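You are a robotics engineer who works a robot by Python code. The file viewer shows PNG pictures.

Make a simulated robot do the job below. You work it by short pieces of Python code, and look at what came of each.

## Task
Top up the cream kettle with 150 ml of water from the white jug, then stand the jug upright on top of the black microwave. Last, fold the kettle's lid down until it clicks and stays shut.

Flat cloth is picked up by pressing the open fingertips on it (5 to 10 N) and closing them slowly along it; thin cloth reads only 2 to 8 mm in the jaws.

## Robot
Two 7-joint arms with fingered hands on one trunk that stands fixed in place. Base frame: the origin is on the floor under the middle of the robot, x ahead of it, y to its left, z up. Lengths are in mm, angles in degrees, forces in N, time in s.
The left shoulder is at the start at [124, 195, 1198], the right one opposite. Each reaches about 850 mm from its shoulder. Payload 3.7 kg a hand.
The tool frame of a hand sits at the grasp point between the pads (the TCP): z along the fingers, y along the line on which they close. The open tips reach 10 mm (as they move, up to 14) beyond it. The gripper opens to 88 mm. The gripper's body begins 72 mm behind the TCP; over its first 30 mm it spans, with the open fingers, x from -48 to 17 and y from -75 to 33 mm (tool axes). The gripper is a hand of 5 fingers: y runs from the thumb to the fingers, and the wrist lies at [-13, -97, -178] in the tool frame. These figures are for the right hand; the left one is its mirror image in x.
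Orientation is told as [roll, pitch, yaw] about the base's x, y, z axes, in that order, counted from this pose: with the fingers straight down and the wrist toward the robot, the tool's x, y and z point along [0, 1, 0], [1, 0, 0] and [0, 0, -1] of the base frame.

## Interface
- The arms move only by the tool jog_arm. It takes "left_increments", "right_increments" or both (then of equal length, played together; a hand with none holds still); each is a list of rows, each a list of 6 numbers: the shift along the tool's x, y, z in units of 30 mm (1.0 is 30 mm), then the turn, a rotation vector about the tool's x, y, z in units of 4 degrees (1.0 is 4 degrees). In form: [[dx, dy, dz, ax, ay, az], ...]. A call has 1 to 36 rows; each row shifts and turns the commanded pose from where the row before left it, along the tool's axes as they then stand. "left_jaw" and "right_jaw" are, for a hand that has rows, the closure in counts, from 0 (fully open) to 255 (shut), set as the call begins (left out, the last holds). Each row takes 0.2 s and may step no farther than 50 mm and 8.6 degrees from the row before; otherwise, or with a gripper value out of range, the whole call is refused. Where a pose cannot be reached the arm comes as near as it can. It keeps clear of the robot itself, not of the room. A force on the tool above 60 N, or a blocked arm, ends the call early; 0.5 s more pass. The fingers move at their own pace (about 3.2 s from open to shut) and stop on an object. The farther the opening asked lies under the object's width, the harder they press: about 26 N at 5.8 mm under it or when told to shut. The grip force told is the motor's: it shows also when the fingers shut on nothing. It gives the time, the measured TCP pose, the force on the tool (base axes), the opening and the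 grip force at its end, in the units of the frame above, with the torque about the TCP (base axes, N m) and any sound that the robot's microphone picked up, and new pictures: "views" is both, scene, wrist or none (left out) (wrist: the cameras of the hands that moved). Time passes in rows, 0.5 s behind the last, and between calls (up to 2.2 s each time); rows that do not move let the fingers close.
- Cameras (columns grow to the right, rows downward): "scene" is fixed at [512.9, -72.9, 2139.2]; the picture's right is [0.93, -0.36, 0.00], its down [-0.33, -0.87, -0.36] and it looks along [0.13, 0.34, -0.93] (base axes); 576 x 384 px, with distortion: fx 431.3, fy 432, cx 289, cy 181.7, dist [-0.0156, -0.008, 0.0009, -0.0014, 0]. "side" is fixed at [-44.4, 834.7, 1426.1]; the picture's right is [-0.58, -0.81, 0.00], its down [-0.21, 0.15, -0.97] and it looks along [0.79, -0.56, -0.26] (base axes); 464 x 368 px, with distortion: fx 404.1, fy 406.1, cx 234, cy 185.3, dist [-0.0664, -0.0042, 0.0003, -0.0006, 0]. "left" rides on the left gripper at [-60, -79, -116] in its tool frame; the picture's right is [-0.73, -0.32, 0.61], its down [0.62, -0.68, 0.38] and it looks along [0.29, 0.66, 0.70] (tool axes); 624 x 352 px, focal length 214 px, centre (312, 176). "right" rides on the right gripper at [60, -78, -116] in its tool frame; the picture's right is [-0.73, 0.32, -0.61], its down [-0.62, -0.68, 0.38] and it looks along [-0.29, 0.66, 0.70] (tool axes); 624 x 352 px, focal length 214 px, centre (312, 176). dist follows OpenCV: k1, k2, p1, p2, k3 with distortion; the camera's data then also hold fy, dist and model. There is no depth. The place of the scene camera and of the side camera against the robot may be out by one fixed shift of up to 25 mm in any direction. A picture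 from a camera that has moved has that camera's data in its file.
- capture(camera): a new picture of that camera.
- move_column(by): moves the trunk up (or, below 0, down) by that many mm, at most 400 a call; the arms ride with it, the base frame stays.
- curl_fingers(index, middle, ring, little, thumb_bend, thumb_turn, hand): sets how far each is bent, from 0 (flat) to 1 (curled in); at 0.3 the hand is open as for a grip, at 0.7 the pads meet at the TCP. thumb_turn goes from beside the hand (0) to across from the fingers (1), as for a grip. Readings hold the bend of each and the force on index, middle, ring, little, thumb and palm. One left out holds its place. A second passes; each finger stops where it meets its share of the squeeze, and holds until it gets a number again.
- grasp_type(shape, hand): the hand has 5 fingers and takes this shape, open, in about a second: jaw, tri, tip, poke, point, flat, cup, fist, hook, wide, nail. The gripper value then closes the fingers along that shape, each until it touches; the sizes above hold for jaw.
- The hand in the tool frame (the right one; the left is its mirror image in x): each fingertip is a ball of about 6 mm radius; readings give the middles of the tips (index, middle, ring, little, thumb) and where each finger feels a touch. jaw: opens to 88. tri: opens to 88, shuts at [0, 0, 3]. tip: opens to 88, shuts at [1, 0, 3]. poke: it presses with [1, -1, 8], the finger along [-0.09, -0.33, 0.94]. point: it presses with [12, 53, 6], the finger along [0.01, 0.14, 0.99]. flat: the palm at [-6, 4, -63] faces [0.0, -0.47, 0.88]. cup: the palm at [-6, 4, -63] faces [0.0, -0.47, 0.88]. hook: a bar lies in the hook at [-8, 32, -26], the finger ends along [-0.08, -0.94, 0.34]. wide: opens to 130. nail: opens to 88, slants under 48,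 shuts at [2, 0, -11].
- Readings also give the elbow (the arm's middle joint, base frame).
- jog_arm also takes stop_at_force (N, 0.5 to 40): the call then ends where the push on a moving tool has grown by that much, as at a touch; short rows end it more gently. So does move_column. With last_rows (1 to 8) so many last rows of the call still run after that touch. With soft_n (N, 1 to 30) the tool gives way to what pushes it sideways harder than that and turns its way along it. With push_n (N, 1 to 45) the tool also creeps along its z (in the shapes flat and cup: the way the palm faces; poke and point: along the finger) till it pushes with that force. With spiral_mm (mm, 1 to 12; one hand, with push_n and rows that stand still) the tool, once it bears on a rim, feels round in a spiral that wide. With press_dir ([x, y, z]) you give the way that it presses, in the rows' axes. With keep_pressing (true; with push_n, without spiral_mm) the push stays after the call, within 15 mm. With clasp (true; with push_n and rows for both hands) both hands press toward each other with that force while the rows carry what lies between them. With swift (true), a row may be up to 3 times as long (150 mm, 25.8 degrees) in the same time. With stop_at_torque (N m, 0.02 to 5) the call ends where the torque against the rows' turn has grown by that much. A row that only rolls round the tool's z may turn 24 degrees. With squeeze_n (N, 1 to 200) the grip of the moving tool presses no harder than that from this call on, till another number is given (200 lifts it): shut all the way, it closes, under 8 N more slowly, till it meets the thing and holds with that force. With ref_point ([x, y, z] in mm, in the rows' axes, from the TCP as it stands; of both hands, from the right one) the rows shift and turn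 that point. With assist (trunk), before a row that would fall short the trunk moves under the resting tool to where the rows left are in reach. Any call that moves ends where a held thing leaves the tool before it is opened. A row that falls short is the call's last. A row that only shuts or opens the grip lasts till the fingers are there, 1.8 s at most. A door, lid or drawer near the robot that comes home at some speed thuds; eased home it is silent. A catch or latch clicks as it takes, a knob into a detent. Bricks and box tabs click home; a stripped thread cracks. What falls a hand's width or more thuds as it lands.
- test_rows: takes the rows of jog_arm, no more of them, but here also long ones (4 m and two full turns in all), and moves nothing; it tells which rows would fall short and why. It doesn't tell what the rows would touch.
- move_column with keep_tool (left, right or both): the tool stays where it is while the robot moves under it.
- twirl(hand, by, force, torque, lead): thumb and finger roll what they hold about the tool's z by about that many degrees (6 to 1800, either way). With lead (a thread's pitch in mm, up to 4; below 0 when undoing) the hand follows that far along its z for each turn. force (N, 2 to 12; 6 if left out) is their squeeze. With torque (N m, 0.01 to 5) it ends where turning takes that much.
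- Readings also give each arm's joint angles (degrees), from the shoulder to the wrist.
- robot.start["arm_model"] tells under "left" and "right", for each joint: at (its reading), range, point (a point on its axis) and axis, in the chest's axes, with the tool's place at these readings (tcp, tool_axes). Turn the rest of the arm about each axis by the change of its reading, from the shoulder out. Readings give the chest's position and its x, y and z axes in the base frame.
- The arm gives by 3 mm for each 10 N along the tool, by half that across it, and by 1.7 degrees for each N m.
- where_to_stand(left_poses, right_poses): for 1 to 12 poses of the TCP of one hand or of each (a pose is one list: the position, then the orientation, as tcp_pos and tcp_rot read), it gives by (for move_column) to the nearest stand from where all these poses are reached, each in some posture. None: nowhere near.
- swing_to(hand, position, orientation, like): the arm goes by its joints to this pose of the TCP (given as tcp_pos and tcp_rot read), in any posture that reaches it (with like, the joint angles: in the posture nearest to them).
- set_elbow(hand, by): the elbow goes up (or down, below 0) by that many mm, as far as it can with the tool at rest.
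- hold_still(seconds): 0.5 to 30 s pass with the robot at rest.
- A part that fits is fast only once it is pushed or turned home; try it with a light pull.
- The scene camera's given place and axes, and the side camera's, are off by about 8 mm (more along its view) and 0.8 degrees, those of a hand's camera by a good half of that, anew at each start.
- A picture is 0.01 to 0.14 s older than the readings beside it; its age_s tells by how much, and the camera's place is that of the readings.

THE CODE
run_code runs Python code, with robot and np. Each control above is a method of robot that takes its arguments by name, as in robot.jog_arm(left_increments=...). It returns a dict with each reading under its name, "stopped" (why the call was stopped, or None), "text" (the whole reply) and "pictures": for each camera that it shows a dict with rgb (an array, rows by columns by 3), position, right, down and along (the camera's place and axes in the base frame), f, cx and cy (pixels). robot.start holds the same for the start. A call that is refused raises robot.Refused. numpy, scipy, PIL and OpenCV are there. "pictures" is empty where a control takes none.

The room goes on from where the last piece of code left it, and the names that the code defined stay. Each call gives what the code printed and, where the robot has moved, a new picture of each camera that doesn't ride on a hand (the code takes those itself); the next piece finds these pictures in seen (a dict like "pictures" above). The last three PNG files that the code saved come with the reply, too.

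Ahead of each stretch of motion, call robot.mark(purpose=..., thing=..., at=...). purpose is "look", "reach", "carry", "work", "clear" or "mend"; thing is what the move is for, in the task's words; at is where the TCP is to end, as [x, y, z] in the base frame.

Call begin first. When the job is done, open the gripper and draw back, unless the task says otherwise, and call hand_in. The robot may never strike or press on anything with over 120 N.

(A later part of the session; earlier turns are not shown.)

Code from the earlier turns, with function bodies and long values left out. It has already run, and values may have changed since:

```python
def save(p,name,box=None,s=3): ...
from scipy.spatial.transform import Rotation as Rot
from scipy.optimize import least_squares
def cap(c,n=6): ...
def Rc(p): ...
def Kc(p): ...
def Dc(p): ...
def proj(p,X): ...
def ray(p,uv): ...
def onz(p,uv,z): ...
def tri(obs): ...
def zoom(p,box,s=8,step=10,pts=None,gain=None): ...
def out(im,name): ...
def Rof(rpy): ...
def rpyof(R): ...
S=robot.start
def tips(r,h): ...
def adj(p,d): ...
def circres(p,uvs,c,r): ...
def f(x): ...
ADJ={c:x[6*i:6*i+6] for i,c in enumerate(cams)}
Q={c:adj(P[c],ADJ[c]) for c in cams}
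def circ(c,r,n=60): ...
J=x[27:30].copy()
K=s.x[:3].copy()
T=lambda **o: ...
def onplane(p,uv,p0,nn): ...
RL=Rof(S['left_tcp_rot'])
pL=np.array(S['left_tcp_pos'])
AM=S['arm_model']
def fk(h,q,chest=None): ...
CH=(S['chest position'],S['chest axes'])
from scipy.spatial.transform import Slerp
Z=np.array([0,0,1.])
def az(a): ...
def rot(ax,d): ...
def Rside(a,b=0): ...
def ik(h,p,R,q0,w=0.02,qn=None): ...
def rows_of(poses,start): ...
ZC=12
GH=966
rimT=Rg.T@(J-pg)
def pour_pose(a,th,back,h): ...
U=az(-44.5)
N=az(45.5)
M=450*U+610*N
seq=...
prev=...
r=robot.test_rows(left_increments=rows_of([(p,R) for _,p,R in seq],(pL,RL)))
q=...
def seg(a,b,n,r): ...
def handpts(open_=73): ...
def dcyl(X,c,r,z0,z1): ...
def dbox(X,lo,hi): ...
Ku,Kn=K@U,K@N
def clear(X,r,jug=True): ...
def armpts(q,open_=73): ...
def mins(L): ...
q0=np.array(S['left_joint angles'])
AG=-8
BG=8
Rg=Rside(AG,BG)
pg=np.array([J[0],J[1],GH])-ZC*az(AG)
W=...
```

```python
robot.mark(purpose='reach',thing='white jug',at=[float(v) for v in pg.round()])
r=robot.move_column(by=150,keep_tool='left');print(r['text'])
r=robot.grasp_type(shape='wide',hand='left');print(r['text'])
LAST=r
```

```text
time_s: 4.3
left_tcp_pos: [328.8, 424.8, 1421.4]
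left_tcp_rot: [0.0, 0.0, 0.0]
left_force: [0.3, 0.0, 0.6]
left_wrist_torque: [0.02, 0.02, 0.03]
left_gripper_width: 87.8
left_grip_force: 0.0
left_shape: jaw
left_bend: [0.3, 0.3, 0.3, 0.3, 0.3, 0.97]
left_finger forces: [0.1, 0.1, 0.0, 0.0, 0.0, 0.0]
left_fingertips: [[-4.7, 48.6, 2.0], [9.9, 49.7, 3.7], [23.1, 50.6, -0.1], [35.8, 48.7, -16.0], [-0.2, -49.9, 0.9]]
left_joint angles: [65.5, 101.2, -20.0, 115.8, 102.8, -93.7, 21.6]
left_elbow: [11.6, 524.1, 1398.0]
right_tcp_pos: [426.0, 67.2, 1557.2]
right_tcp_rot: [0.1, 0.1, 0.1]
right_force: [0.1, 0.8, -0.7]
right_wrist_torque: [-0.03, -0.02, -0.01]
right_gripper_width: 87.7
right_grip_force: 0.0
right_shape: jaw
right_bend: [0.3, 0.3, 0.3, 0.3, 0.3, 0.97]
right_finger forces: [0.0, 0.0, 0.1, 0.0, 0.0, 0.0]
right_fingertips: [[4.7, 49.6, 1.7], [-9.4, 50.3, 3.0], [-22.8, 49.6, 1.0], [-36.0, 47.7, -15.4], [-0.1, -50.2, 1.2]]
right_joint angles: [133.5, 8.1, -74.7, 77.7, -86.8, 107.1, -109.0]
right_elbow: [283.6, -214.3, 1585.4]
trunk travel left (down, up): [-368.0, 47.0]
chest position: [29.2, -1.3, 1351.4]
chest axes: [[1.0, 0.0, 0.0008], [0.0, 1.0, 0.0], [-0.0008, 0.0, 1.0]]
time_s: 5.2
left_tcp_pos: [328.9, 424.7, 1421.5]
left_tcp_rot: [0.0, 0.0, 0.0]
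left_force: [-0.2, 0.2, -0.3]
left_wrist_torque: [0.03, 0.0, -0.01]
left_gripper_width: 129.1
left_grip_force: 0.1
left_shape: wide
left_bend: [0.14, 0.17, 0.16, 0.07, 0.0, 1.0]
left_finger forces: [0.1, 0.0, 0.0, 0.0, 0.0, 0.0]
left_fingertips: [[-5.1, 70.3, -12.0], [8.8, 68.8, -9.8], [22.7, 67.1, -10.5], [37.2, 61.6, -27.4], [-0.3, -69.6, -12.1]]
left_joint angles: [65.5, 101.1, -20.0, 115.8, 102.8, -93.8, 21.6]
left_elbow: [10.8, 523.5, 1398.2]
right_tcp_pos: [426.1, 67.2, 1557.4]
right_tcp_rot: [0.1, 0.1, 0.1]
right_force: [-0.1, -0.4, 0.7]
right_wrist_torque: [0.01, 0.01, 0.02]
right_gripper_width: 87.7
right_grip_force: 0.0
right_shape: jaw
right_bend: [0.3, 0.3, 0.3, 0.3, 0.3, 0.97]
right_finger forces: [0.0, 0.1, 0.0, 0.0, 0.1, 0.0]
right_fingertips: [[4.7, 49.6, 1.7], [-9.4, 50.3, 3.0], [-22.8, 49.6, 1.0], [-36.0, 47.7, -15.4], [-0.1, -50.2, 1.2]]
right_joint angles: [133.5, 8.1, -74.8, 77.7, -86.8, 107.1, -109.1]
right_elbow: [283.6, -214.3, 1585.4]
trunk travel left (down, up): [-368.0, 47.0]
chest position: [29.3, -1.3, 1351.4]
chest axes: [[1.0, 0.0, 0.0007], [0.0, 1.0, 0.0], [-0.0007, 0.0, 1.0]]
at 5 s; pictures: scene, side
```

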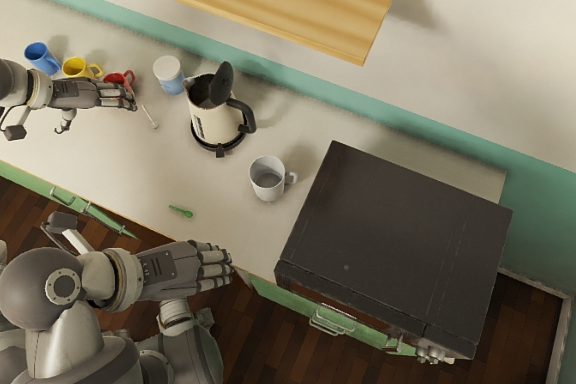

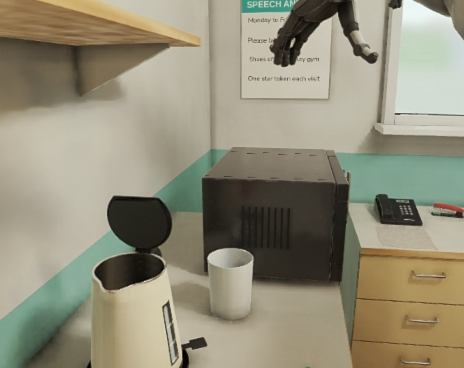

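```python
def capA(c,n=4): return adj(cap(c,n),ADJ[c]) if c in('scene','side') else cap(c,n)
sd=capA('side');sc=capA('scene');lf=capA('left')
def upd(r):
    global LAST,CH
    LAST=r;CH=(r['chest position'],r['chest axes']);return r
def cur(): return np.array(LAST['left_tcp_pos']),Rof(LAST['left_tcp_rot'])
upd(r)
out(np.hstack([zoom(sd,(260,0,390,80),7,pts=proj(sd,tips(r,'left')),gain=0.6)]),'a.png')
out(zoom(lf,(180,110,420,352),4,step=20,pts=proj(lf,tips(r,'left')),gain=0.7),'b.png')
def armpts(q,open_=70):
    p,R,jp=fk('left',q);H,r=handpts(open_)
    d=(jp[4]-jp[5]);d/=np.linalg.norm(d)
    L=[(jp[5]+d*s,rr) for s,rr in [(40,48),(80,68),(120,68),(170,66),(230,60)]]+[(jp[3],55)]
    return np.vstack([H@R.T+p,[a for a,_ in L]]),np.r_[r,[b for _,b in L]]
q0=np.array(r['left_joint angles'])
for j2 in [15,25,35]:
  for back,up,side in [(100,60,0),(110,100,-20),(130,120,-30)]:
    pre=pg-back*az(AG)+Z*up+side*az(AG+90)
    q1,e=ik('left',pre,Rg,np.array([0,j2,0,100,-30,-50,140.]),w=np.array([0,.05,0,0,0,0,0]))
    qg,e=ik('left',pg,Rg,q1)
    print(j2,back,q1.round(),fk('left',q1)[2][3].round(),qg.round(),fk('left',qg)[2][3].round())
    print('  swing',mins([clear(*armpts(q0+(q1-q0)*t)) for t in np.linspace(0,1,60)]))
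    print('  grasp',mins([clear(*armpts(q1+(qg-q1)*t)) for t in np.linspace(0,1,20)]))
  print([fk('left',q0+(q1-q0)*t)[0].round().tolist() for t in np.linspace(0,1,9)])
```

```text
15 100 [-12.  15.   9. 106. -46. -28. 148.] [  15.  285. 1032.] [  7.  11.   5.  77. -73. -22. 171.] [ 119.  261. 1032.]
  swing {'counter': 72, 'micro': 145, 'kettle': 79, 'spout': 174, 'khandle': 62, 'lid': 58, 'switch': 58, 'shelf': 100, 'wall': 258, 'jug': 60}
  grasp {'counter': 17, 'micro': 109, 'kettle': 81, 'spout': 189, 'khandle': 73, 'lid': 115, 'switch': 35, 'shelf': 444, 'wall': 290, 'jug': 12}
15 110 [-13.  15.   9. 116. -39. -34. 139.] [   4.  284. 1033.] [  7.  12.   4.  77. -73. -23. 172.] [ 119.  265. 1032.]
  swing {'counter': 107, 'micro': 135, 'kettle': 113, 'spout': 200, 'khandle': 101, 'lid': 92, 'switch': 103, 'shelf': 120, 'wall': 297, 'jug': 80}
  grasp {'counter': 17, 'micro': 109, 'kettle': 88, 'spout': 195, 'khandle': 73, 'lid': 108, 'switch': 48, 'shelf': 416, 'wall': 290, 'jug': 12}
15 130 [-17.  15.   9. 122. -36. -37. 136.] [ -15.  285. 1036.] [  7.  12.   4.  77. -73. -23. 172.] [ 119.  265. 1032.]
  swing {'counter': 129, 'micro': 136, 'kettle': 132, 'spout': 209, 'khandle': 126, 'lid': 111, 'switch': 129, 'shelf': 132, 'wall': 321, 'jug': 94}
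  grasp {'counter': 17, 'micro': 109, 'kettle': 88, 'spout': 193, 'khandle': 73, 'lid': 106, 'switch': 48, 'shelf': 404, 'wall': 290, 'jug': 12}
[[328.0, 424.0, 1420.0], [415.0, 409.0, 1388.0], [488.0, 387.0, 1351.0], [540.0, 363.0, 1310.0], [572.0, 345.0, 1269.0], [580.0, 338.0, 1226.0], [567.0, 342.0, 1181.0], [531.0, 352.0, 1133.0], [477.0, 363.0, 1086.0]]
25 100 [-13.  25.   1. 106. -50. -36. 161.] [  14.  335. 1051.] [  7.  12.   4.  77. -73. -23. 172.] [ 119.  265. 1032.]
  swing {'counter': 74, 'micro': 157, 'kettle': 68, 'spout': 163, 'khandle': 57, 'lid': 44, 'switch': 58, 'shelf': 106, 'wall': 250, 'jug': 56}
  grasp {'counter': 17, 'micro': 109, 'kettle': 74, 'spout': 187, 'khandle': 71, 'lid': 112, 'switch': 31, 'shelf': 444, 'wall': 290, 'jug': 12}
25 110 [-14.  25.   2. 116. -43. -42. 152.] [   3.  335. 1052.] [  7.  12.   4.  77. -73. -23. 172.] [ 119.  265. 1033.]
  swing {'counter': 108, 'micro': 147, 'kettle': 104, 'spout': 193, 'khandle': 94, 'lid': 74, 'switch': 103, 'shelf': 122, 'wall': 287, 'jug': 84}
  grasp {'counter': 17, 'micro': 109, 'kettle': 79, 'spout': 187, 'khandle': 71, 'lid': 99, 'switch': 42, 'shelf': 416, 'wall': 290, 'jug': 12}
25 130 [-18.  25.   3. 122. -41. -44. 149.] [ -15.  336. 1056.] [  7.  12.   4.  77. -73. -23. 172.] [ 119.  265. 1033.]
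  swing {'counter': 130, 'micro': 148, 'kettle': 123, 'spout': 207, 'khandle': 118, 'lid': 92, 'switch': 129, 'shelf': 132, 'wall': 310, 'jug': 97}
  grasp {'counter': 17, 'micro': 109, 'kettle': 79, 'spout': 183, 'khandle': 72, 'lid': 96, 'switch': 42, 'shelf': 404, 'wall': 290, 'jug': 12}
[[328.0, 424.0, 1420.0], [411.0, 418.0, 1385.0], [481.0, 404.0, 1343.0], [532.0, 387.0, 1298.0], [564.0, 372.0, 1253.0], [573.0, 362.0, 1209.0], [560.0, 359.0, 1165.0], [527.0, 361.0, 1124.0], [477.0, 363.0, 1086.0]]
35 100 [-12.  35.  -7. 106. -51. -44. 172.] [  22.  381. 1076.] [  7.  12.   4.  77. -73. -23. 172.] [ 119.  265. 1033.]
  swing {'counter': 78, 'micro': 172, 'kettle': 51, 'spout': 144, 'khandle': 51, 'lid': 16, 'switch': 58, 'shelf': 112, 'wall': 245, 'jug': 52}
  grasp {'counter': 17, 'micro': 109, 'kettle': 69, 'spout': 182, 'khandle': 68, 'lid': 105, 'switch': 32, 'shelf': 440, 'wall': 290, 'jug': 11}
35 110 [-14.  35.  -5. 116. -45. -49. 163.] [  12.  382. 1078.] [  7.  12.   4.  77. -73. -23. 172.] [ 119.  265. 1033.]
  swing {'counter': 111, 'micro': 162, 'kettle': 87, 'spout': 175, 'khandle': 87, 'lid': 45, 'switch': 103, 'shelf': 125, 'wall': 278, 'jug': 90}
  grasp {'counter': 17, 'micro': 109, 'kettle': 72, 'spout': 179, 'khandle': 68, 'lid': 89, 'switch': 41, 'shelf': 415, 'wall': 290, 'jug': 11}
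35 130 [-18.  35.  -3. 122. -43. -51. 160.] [  -7.  383. 1082.] [  7.  12.   4.  77. -73. -23. 172.] [ 119.  265. 1033.]
  swing {'counter': 132, 'micro': 163, 'kettle': 107, 'spout': 191, 'khandle': 111, 'lid': 63, 'switch': 129, 'shelf': 133, 'wall': 300, 'jug': 104}
  grasp {'counter': 17, 'micro': 109, 'kettle': 70, 'spout': 174, 'khandle': 68, 'lid': 84, 'switch': 40, 'shelf': 403, 'wall': 290, 'jug': 11}
[[328.0, 424.0, 1420.0], [406.0, 426.0, 1381.0], [471.0, 421.0, 1336.0], [521.0, 410.0, 1288.0], [552.0, 398.0, 1241.0], [562.0, 387.0, 1196.0], [552.0, 377.0, 1154.0], [522.0, 370.0, 1117.0], [477.0, 363.0, 1086.0]]
at 5 s; pictures: a.png, b.png
```

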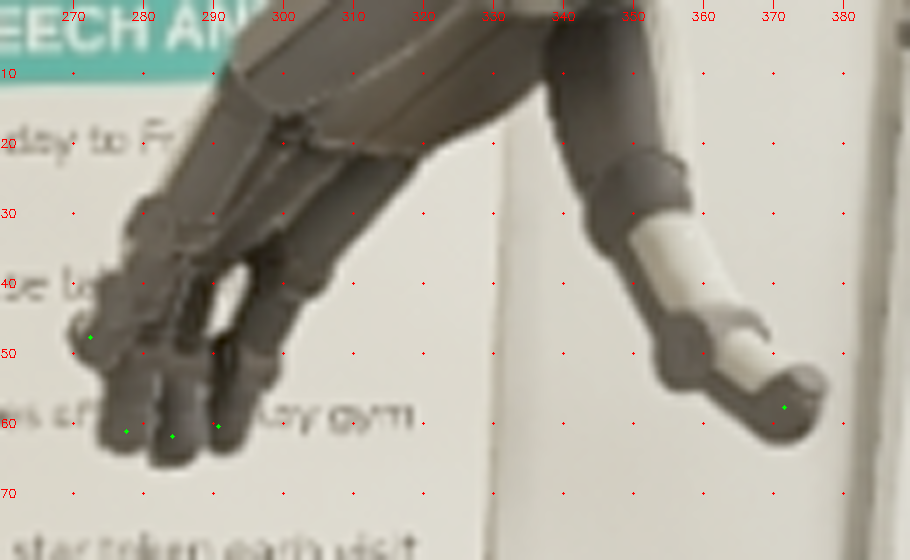

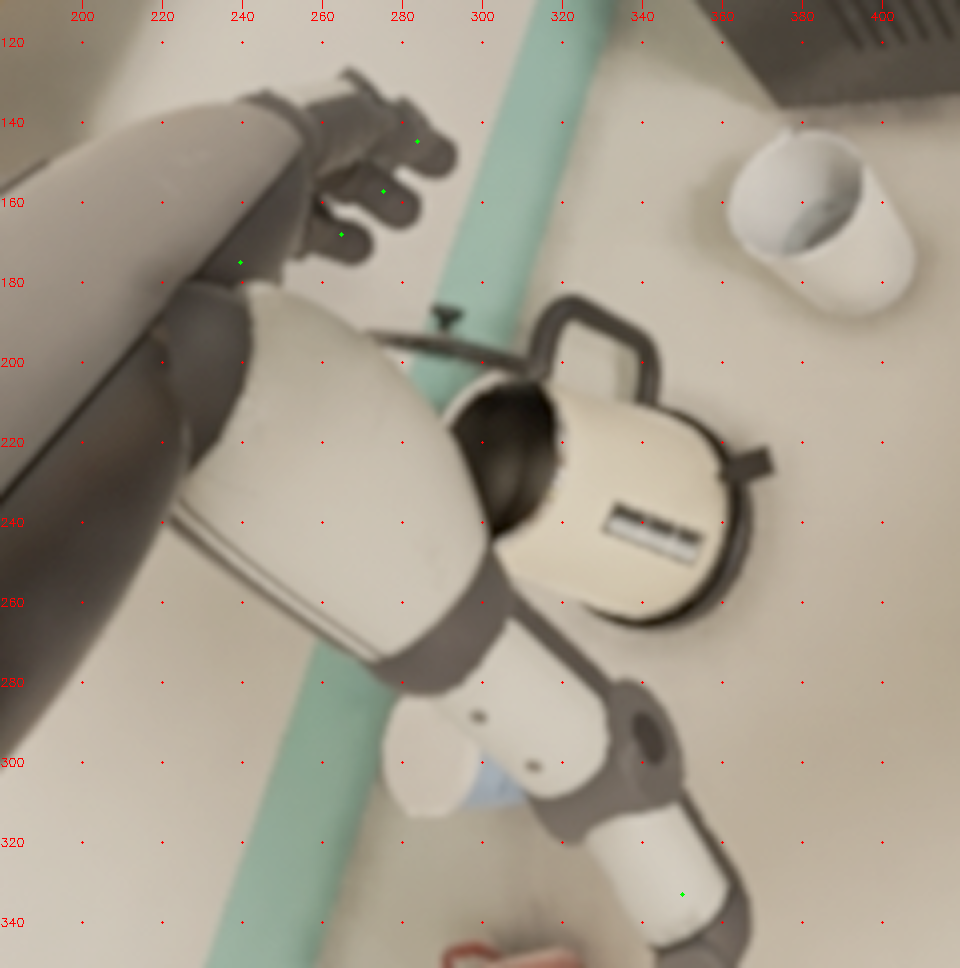

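```python
AG=15;BG=9;ZC=11;GH=964
Rg=Rside(AG,BG); pg=np.array([J[0],J[1],GH])-ZC*az(AG)
rimT=Rg.T@(J-pg); axT=Rg.T@Z
pre=pg-100*az(AG)+Z*65
q1,e=ik('left',pre,Rg,np.array([0,15,0,100,-30,-50,140.]),w=np.array([0,.05,0,0,0,0,0]))
print(q1.round(),'swing',mins([clear(*armpts(q0+(q1-q0)*t)) for t in np.linspace(0,1,60)]))
print([fk('left',q0+(q1-q0)*t)[0].round().tolist() for t in np.linspace(0,1,9)])
M=440*U+620*N
for AP in [30,40,50]:
  seq=[('g',pg,Rg),('up',pg+Z*150-40*N,Rg),('via',np.array([400,560,1200.]),Rside(25,BG)),
('p0',*pour_pose(AP,0,60,150)),('p30',*pour_pose(AP,30,35,130)),('p60',*pour_pose(AP,60,18,65)),('p80',*pour_pose(AP,80,18,50)),('p30',*pour_pose(AP,30,35,130)),('via',np.array([400,560,1260.]),Rside(15,BG)),('m',np.array([M[0],M[1],1168+66]),Rside(-25,BG))]
  q=q1;prev=(pre,Rg)
  for nm,p,R in seq:
    sl=Slerp([0,1],Rot.from_matrix([prev[1],R]))
    for t in np.linspace(0,1,11)[1:]: q,e=ik('left',prev[0]*(1-t)+p*t,sl(t).as_matrix(),q)
    prev=(p,R);jp=fk('left',q)[2];c=clear(*armpts(q,52),jug=False);k=min(c,key=c.get)
    print(nm,p.round(),q.round(),round(e,1),jp[3].round(),jp[5].round(),k,round(c[k]))
```

```text
[ -2.  15. -11. 104. -64. -68. 162.] swing {'counter': 88, 'micro': 129, 'kettle': 79, 'spout': 171, 'khandle': 63, 'lid': 33, 'switch': 102, 'shelf': 118, 'wall': 256, 'jug': 43}
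[[328.0, 424.0, 1420.0], [414.0, 436.0, 1383.0], [489.0, 440.0, 1336.0], [548.0, 438.0, 1283.0], [586.0, 431.0, 1226.0], [600.0, 419.0, 1168.0], [590.0, 401.0, 1114.0], [560.0, 377.0, 1066.0], [515.0, 344.0, 1029.0]]
g [611. 370. 964.] [ 15.  -4.  13.  71. -90. -41. 172.] 4.8 [ 164.  178. 1038.] [464. 231. 984.] counter 23
up [ 583.  342. 1114.] [ 13. -13.  13. 103. -71. -46. 134.] 0.0 [ 151.  127. 1040.] [ 437.  202. 1129.] micro 92
via [ 400.  560. 1200.] [ -0.  10.  38. 128. -27. -58. 111.] 0.0 [  73.  268. 1026.] [ 280.  397. 1215.] lid 111
p0 [ 484.  714. 1196.] [ 19.  26.  38.  89. -31. -45. 118.] 0.0 [ 169.  354. 1084.] [ 379.  541. 1211.] kettle 72
p30 [ 483.  716. 1209.] [ 15.  27.  36.  85. -58. -30. 123.] 0.0 [ 147.  362. 1080.] [ 375.  548. 1174.] spout 60
p60 [ 489.  706. 1187.] [   6.   36.   25.   75. -100.  -33.  155.] 0.0 [ 104.  401. 1095.] [ 366.  564. 1110.] spout 18
p80 [ 493.  699. 1199.] [   2.   44.   19.   72. -112.  -38.  158.] 0.0 [  86.  433. 1121.] [ 355.  583. 1107.] spout 25
p30 [ 483.  716. 1209.] [ 13.  30.  34.  85. -58. -33. 126.] 0.0 [ 138.  373. 1084.] [ 375.  548. 1174.] spout 60
via [ 400.  560. 1260.] [ -6.  26.  41. 132.  -7. -66. 112.] 0.0 [  43.  356. 1059.] [ 254.  420. 1275.] lid 126
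m [ 748.  134. 1234.] [ 39.   1. -14.  85. -29. -48. 117.] 0.0 [ 280.  192. 1110.] [ 546.  121. 1249.] micro 20
g [611. 370. 964.] [ 15.  -4.  13.  71. -90. -41. 172.] 4.8 [ 164.  178. 1038.] [464. 231. 984.] counter 23
up [ 583.  342. 1114.] [ 13. -13.  13. 103. -71. -46. 134.] 0.0 [ 151.  127. 1040.] [ 437.  202. 1129.] micro 92
via [ 400.  560. 1200.] [ -0.  10.  38. 128. -27. -58. 111.] 0.0 [  73.  268. 1026.] [ 280.  397. 1215.] lid 111
p0 [ 470.  702. 1196.] [ 23.  20.  38.  91. -47. -51. 124.] 0.0 [ 189.  327. 1078.] [ 396.  513. 1211.] kettle 72
p30 [ 469.  703. 1209.] [ 15.  26.  32.  88. -67. -43. 127.] 0.0 [ 150.  353. 1076.] [ 391.  519. 1174.] lid 53
p60 [ 476.  695. 1187.] [  6.  34.  23.  79. -92. -43. 140.] 0.0 [ 107.  389. 1086.] [ 379.  533. 1110.] spout 18
p80 [ 481.  688. 1199.] [   2.   40.   19.   78. -101.  -43.  138.] 0.0 [  87.  417. 1105.] [ 365.  550. 1107.] spout 25
p30 [ 469.  703. 1209.] [ 15.  26.  32.  88. -66. -44. 128.] 0.0 [ 148.  356. 1076.] [ 391.  519. 1174.] lid 53
via [ 400.  560. 1260.] [ -4.  24.  41. 132.  -7. -66. 109.] 0.0 [  53.  345. 1053.] [ 254.  420. 1275.] lid 126
m [ 748.  134. 1234.] [ 38.  -1. -11.  85. -29. -47. 115.] 0.0 [ 279.  182. 1109.] [ 546.  121. 1249.] micro 18
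g [611. 370. 964.] [ 15.  -4.  13.  71. -90. -41. 172.] 4.8 [ 164.  178. 1038.] [464. 231. 984.] counter 23
up [ 583.  342. 1114.] [ 13. -13.  13. 103. -71. -46. 134.] 0.0 [ 151.  127. 1040.] [ 437.  202. 1129.] micro 92
via [ 400.  560. 1200.] [ -0.  10.  38. 128. -27. -58. 111.] 0.0 [  73.  268. 1026.] [ 280.  397. 1215.] lid 111
p0 [ 458.  687. 1196.] [ 25.  17.  36.  91. -60. -58. 131.] 0.0 [ 206.  307. 1079.] [ 418.  488. 1211.] kettle 72
p30 [ 456.  688. 1209.] [ 18.  23.  29.  88. -75. -54. 128.] 0.0 [ 165.  339. 1073.] [ 412.  493. 1174.] lid 43
p60 [ 465.  681. 1187.] [  9.  30.  22.  81. -91. -53. 130.] 0.0 [ 121.  371. 1078.] [ 398.  505. 1110.] spout 18
p80 [ 471.  676. 1199.] [  4.  36.  19.  81. -97. -50. 124.] 0.0 [  98.  397. 1091.] [ 381.  519. 1107.] spout 25
p30 [ 456.  688. 1209.] [ 18.  23.  29.  88. -75. -54. 128.] 0.0 [ 165.  338. 1073.] [ 412.  493. 1174.] lid 43
via [ 400.  560. 1260.] [ -2.  21.  42. 132.  -7. -65. 105.] 0.0 [  63.  334. 1049.] [ 254.  420. 1275.] lid 126
m [ 748.  134. 1234.] [ 38.  -3.  -9.  85. -29. -46. 112.] 0.0 [ 277.  172. 1108.] [ 546.  121. 1249.] micro 17
at 5 s; pictures: none, as the robot has not moved
```

```python
import copy
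AM0=copy.deepcopy(AM);AM['left']['range'][6]=[-250,250]
for a in [-10,0,10,20]:
  for b in [8,12,16,20]:
    s_=''
    for j2 in [5,15,25]:
      R=Rside(a,b);p=np.array([J[0],J[1],967])-ZC*az(a)
      q,e=ik('left',p,R,np.array([10,j2,0,80,-70,-40,160.]),w=np.array([0,.05,0,0,0,0,0]))
      s_+=f" {q.round()[[1,4,5,6]]} {clear(*armpts(q))['counter']:.0f}"
    print(a,b,s_)
AM=AM0
```

```text
-10 8  [  5. -74. -13. 163.] 16 [ 15. -71. -23. 173.] 18 [ 25. -66. -33. 182.] 24
-10 12  [  5. -53. -15. 140.] 25 [ 15. -58. -24. 158.] 27 [ 25. -57. -33. 170.] 27
-10 16  [  5. -41. -19. 125.] 30 [ 15. -47. -27. 145.] 30 [ 25. -48. -35. 159.] 30
-10 20  [  5. -33. -24. 115.] 33 [ 15. -39. -30. 134.] 33 [ 25. -40. -37. 150.] 33
0 8  [  5. -80. -28. 171.] 17 [ 15. -71. -39. 176.] 19 [ 25. -62. -49. 182.] 25
0 12  [  5. -70. -30. 159.] 26 [ 15. -63. -40. 166.] 27 [ 25. -56. -49. 174.] 27
0 16  [  5. -61. -32. 147.] 30 [ 15. -56. -41. 157.] 30 [ 25. -50. -50. 166.] 30
0 20  [  5. -53. -35. 138.] 33 [ 15. -50. -43. 148.] 33 [ 25. -45. -52. 158.] 33
10 8  [  5. -81. -44. 175.] 19 [ 15. -70. -54. 179.] 21 [ 25. -58. -64. 185.] 25
10 12  [  5. -74. -44. 166.] 27 [ 15. -64. -55. 171.] 27 [ 25. -54. -64. 178.] 27
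10 16  [  5. -68. -46. 158.] 30 [ 15. -59. -56. 164.] 30 [ 25. -49. -65. 172.] 30
10 20  [  5. -62. -48. 150.] 33 [ 15. -54. -57. 157.] 33 [ 25. -45. -66. 165.] 33
20 8  [  5. -81. -58. 179.] 21 [ 15. -66. -69. 182.] 24 [ 25. -50. -79. 189.] 25
20 12  [  5. -76. -59. 172.] 27 [ 15. -62. -69. 176.] 27 [ 25. -47. -79. 183.] 27
20 16  [  5. -71. -60. 165.] 30 [ 15. -58. -69. 170.] 30 [ 25. -45. -79. 178.] 30
20 20  [  5. -66. -61. 158.] 33 [ 15. -55. -71. 164.] 33 [ 25. -41. -79. 172.] 33
at 5 s; pictures: none, as the robot has not moved
```

```python
AG=5;BG=14;ZC=7;GH=967
Rg=Rside(AG,BG); pg=np.array([J[0],J[1],GH])-ZC*az(AG)
pre=pg-100*az(AG)+Z*55
q1,e=ik('left',pre,Rg,np.array([0,12,0,100,-30,-50,140.]),w=np.array([0,.05,0,0,0,0,0]))
c=mins([clear(*armpts(q0+(q1-q0)*t)) for t in np.linspace(0,1,60)])
print(q1.round(),c)
if min(c.values())>40:
    robot.mark(purpose='reach',thing='white jug',at=[float(v) for v in pg.round()])
    r=upd(robot.swing_to(hand='left',position=pre.tolist(),orientation=rpyof(Rg).tolist(),like=q1.tolist()))
    def show(r): print('\n'.join(l for l in r['text'].split('\n') if not l.startswith('right_') and not l.startswith('chest axes')))
    show(r)
    lf1=cap('left');sd=capA('side');sc=capA('scene')
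    W=np.vstack([circ(J,49.7),circ([J[0],J[1],900],44.5),tips(r,'left')])
    out(zoom(lf1,(0,0,624,352),2,step=0,pts=proj(lf1,W)),'a.png')
    out(zoom(sd,(180,180,464,368),4,step=0,pts=proj(sd,W)),'b.png')
    out(zoom(sc,(120,120,330,290),5,step=0,pts=proj(sc,W)),'c.png')
```

```text
[ -7.  12.   0. 108. -54. -51. 148.] {'counter': 84, 'micro': 129, 'kettle': 97, 'spout': 191, 'khandle': 73, 'lid': 70, 'switch': 85, 'shelf': 114, 'wall': 267, 'jug': 53}
time_s: 9.6
left_tcp_pos: [515.7, 364.3, 1021.6]
left_tcp_rot: [-75.9, 0.0, 94.8]
left_force: [0.0, 0.6, -0.2]
left_wrist_torque: [-0.03, 0.02, 0.01]
left_gripper_width: 129.9
left_grip_force: 0.1
left_shape: wide
left_bend: [0.13, 0.15, 0.12, 0.0, 0.0, 1.0]
left_finger forces: [0.0, 0.1, 0.0, 0.1, 0.0, 0.1]
left_fingertips: [[-5.1, 70.3, -12.0], [9.0, 71.6, -11.1], [22.5, 71.2, -14.3], [38.4, 66.2, -31.8], [0.1, -71.5, -12.9]]
left_joint angles: [-6.6, 8.5, 3.0, 107.3, -54.7, -47.7, 145.2]
left_elbow: [41.4, 246.9, 1024.2]
trunk travel left (down, up): [-368.0, 47.0]
chest position: [29.8, 0.9, 1353.9]
at 10 s; pictures: scene, side, a.png, b.png, c.png
```

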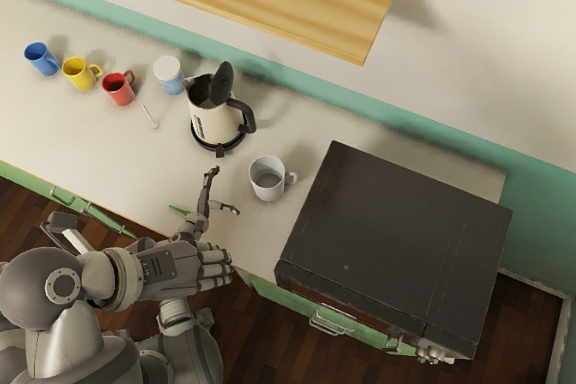

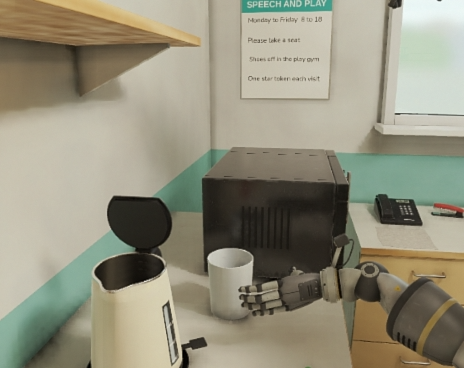

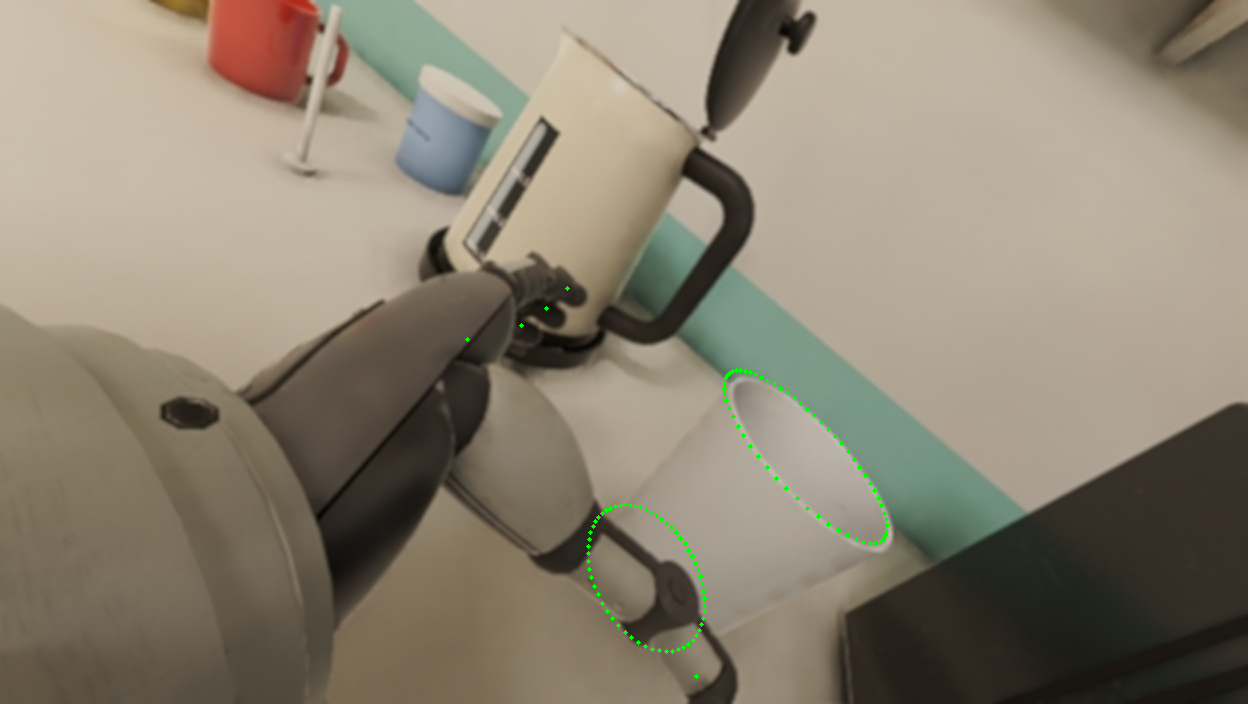

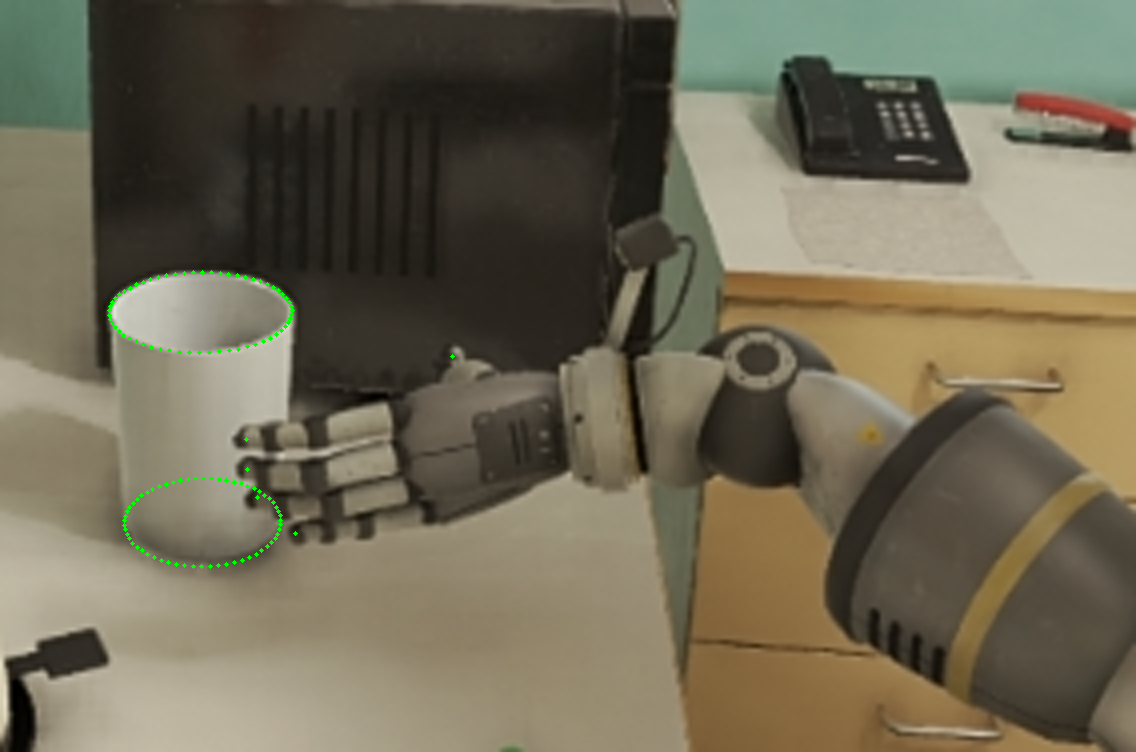

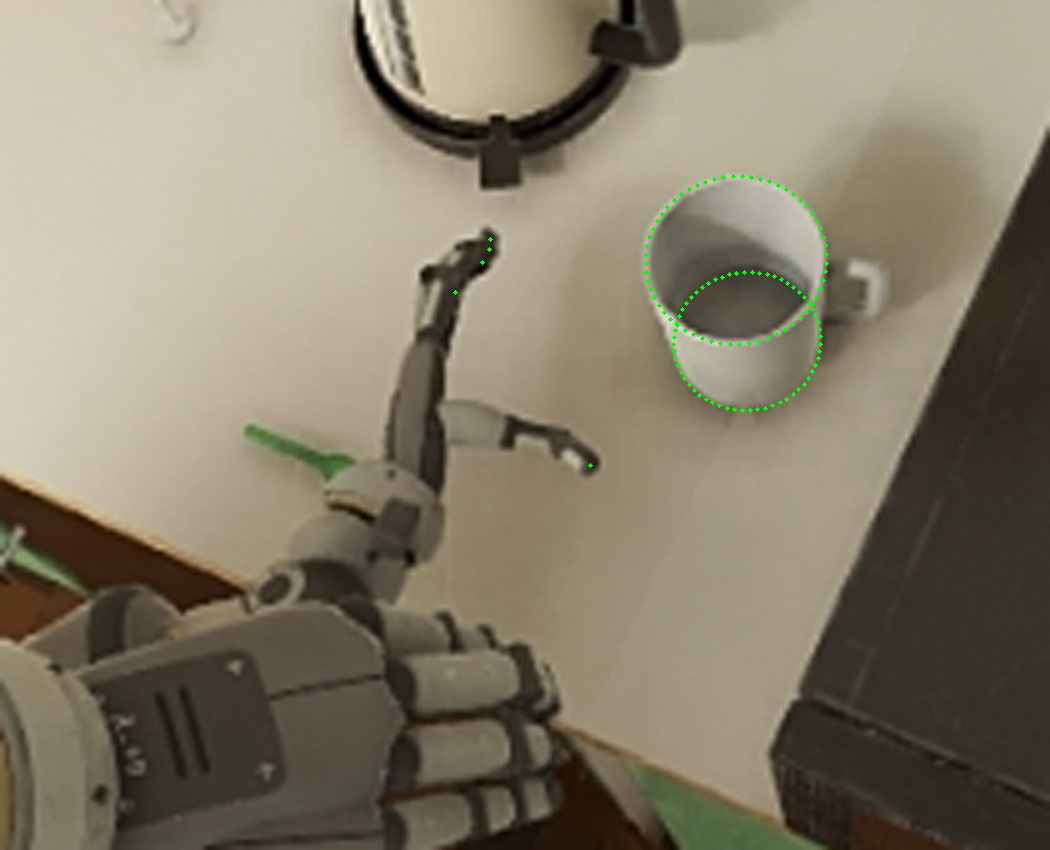

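```python
def ease(t): return t*t*(3-2*t)
CMD=(pre.copy(),Rg.copy())
def go(poses,**k):
    global CMD
    r=upd(robot.jog_arm(left_increments=rows_of(poses,CMD),**k))
    CMD=poses[-1] if not r['stopped'] else cur()
    return r
def bez(ps,t):
    ps=[np.array(p,float) for p in ps]
    while len(ps)>1: ps=[a*(1-t)+b*t for a,b in zip(ps[:-1],ps[1:])]
    return ps[0]
ZC=13
pg=np.array([J[0]+0.5,J[1],GH])-ZC*az(AG)
poses=[(bez([pre,pg-45*az(AG)+Z*8,pg],ease(t)),Rg) for t in np.linspace(0,1,9)[1:]]
print(robot.test_rows(left_increments=rows_of(poses,CMD))['text'])
r=go(poses);show(r)
def look(W,b1=(180,180,464,368),b2=(170,90,340,250)):
    global lf,sd,sc
    lf=cap('left',3);sd=capA('side');sc=capA('scene')
    out(zoom(lf,(0,0,624,352),2,step=0,pts=proj(lf,W)),'a.png')
    out(zoom(sd,b1,4,step=0,pts=proj(sd,W)),'b.png')
    out(zoom(sc,b2,5,step=0,pts=proj(sc,W)),'c.png')
look(np.vstack([circ(J,49.7,30),tips(r,'left')]));lf2=lf
```

```text
every row is in reach
left fingertips at the last pose, as now bent (base frame): [[593.0, 441.0, 975.0], [590.0, 442.0, 961.0], [584.0, 441.0, 948.0], [564.0, 434.0, 938.0], [603.0, 300.0, 970.0]]
time_s: 11.6
left_tcp_pos: [609.2, 371.5, 966.2]
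left_tcp_rot: [-75.9, -0.1, 94.8]
left_force: [-0.4, 0.5, 0.3]
left_wrist_torque: [-0.02, 0.0, 0.0]
left_gripper_width: 129.9
left_grip_force: 0.1
left_shape: wide
left_bend: [0.13, 0.15, 0.12, 0.0, 0.0, 1.0]
left_finger forces: [0.0, 0.0, 0.0, 0.0, 0.0, 0.1]
left_fingertips: [[-5.1, 70.3, -12.0], [9.0, 71.6, -11.1], [22.5, 71.2, -14.3], [38.4, 66.2, -31.8], [0.1, -71.5, -12.9]]
left_joint angles: [10.0, 9.5, -0.9, 78.3, -65.6, -42.5, 161.4]
left_elbow: [137.1, 250.4, 1035.3]
left joints allow a turn about the tool's z of: [340.0, -220.0]
trunk travel left (down, up): [-368.0, 47.0]
chest position: [29.8, 0.9, 1353.9]
at 12 s; pictures: scene, side, a.png, b.png, c.png
```

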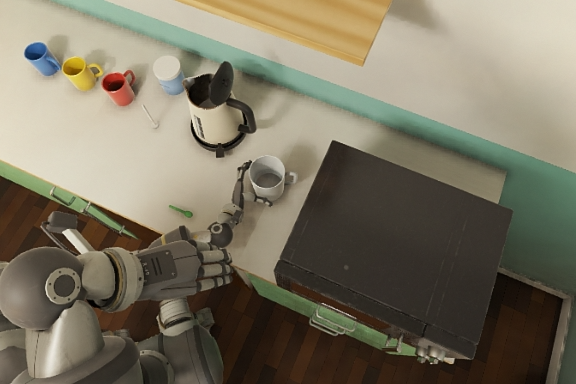

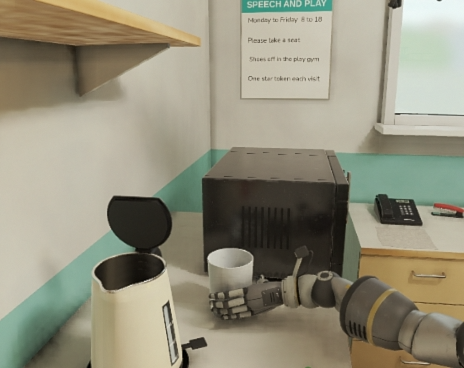

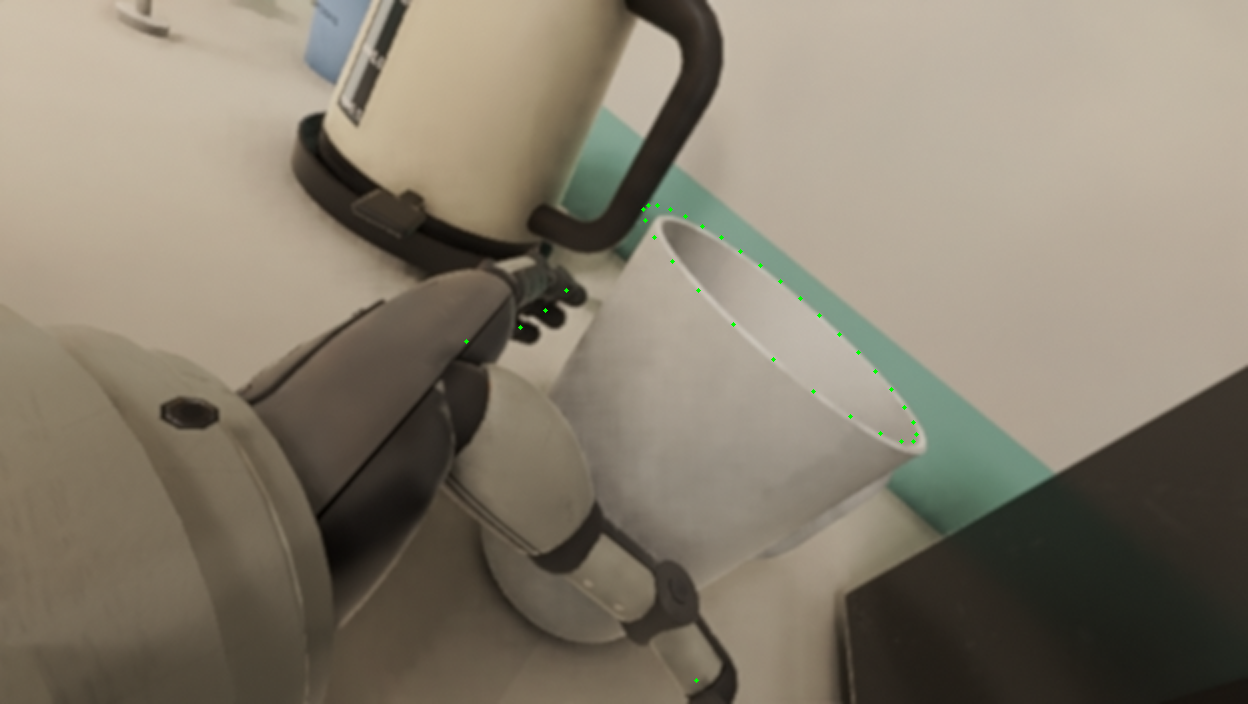

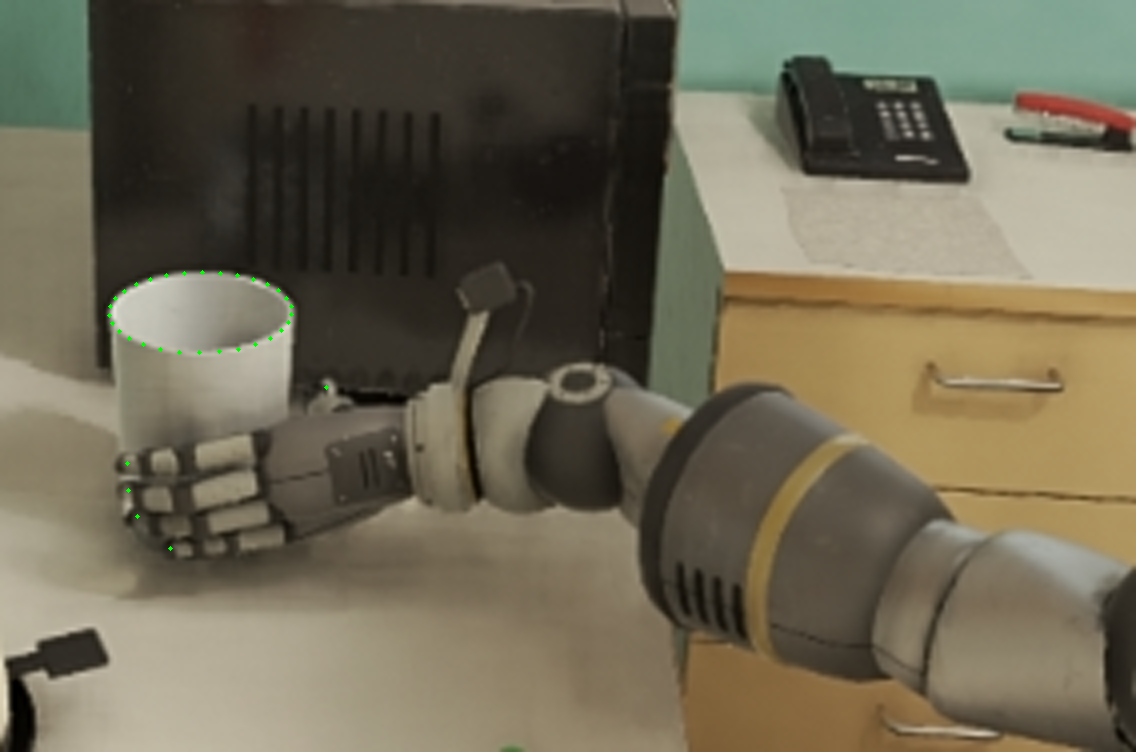

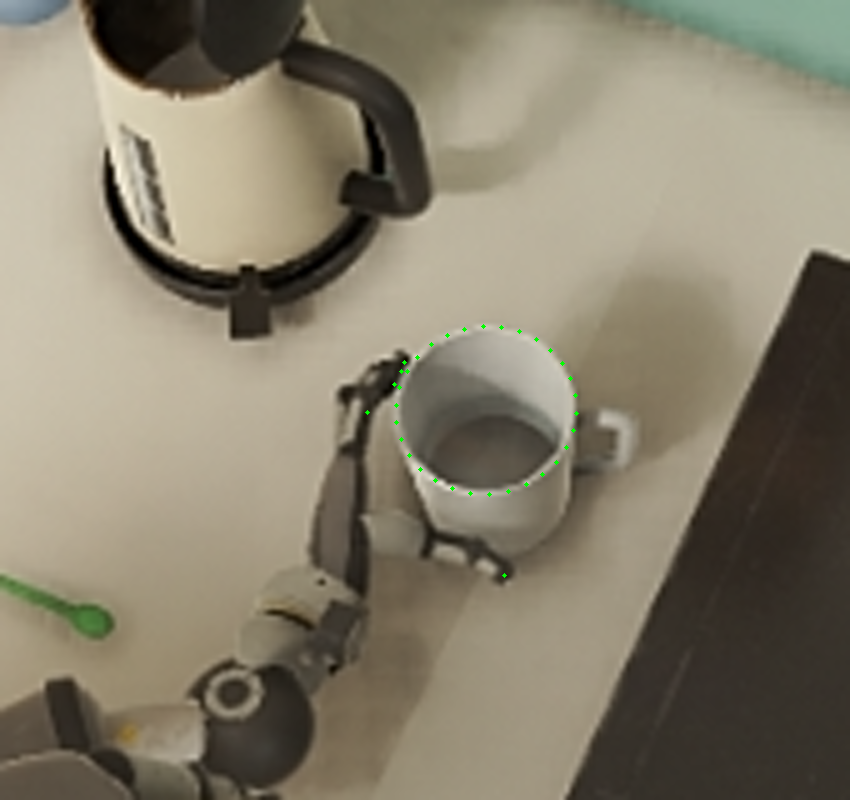

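```python
scW=capA('scene',16);lf2=cap('left',8);pose2=cur()
r=go([CMD]*3,left_jaw=255);show(r)
look(np.vstack([circ(J,49.7,30),tips(r,'left')]));lf3=lf
```

```text
time_s: 14.4
left_tcp_pos: [608.8, 371.9, 966.5]
left_tcp_rot: [-75.9, -0.1, 94.9]
left_force: [-0.4, 0.7, 0.4]
left_mean force: [-0.17, 0.04, 0.14]
left_wrist_torque: [0.03, 0.02, 0.02]
left_gripper_width: 84.6
left_grip_force: 5.1
left_shape: wide
left_bend: [0.31, 0.34, 0.38, 0.38, 0.33, 0.97]
left_finger forces: [4.9, 0.8, 0.3, 0.0, 5.0, 0.0]
left_fingertips: [[-4.5, 47.3, 3.2], [9.1, 45.5, 3.3], [23.4, 40.9, -0.8], [37.1, 42.2, -12.4], [0.1, -51.1, 0.7]]
left_touch: [[-6.7, 37.4, -6.4], [7.7, 40.9, 4.5], -, -, [-0.6, -47.1, 0.7]]
left_joint angles: [9.9, 9.5, -0.9, 78.4, -65.6, -42.6, 161.3]
left_elbow: [137.1, 250.4, 1035.3]
left joints allow a turn about the tool's z of: [340.0, -220.0]
trunk travel left (down, up): [-368.0, 47.0]
chest position: [29.7, 1.0, 1353.9]
at 14 s; pictures: scene, side, a.png, b.png, c.png
```

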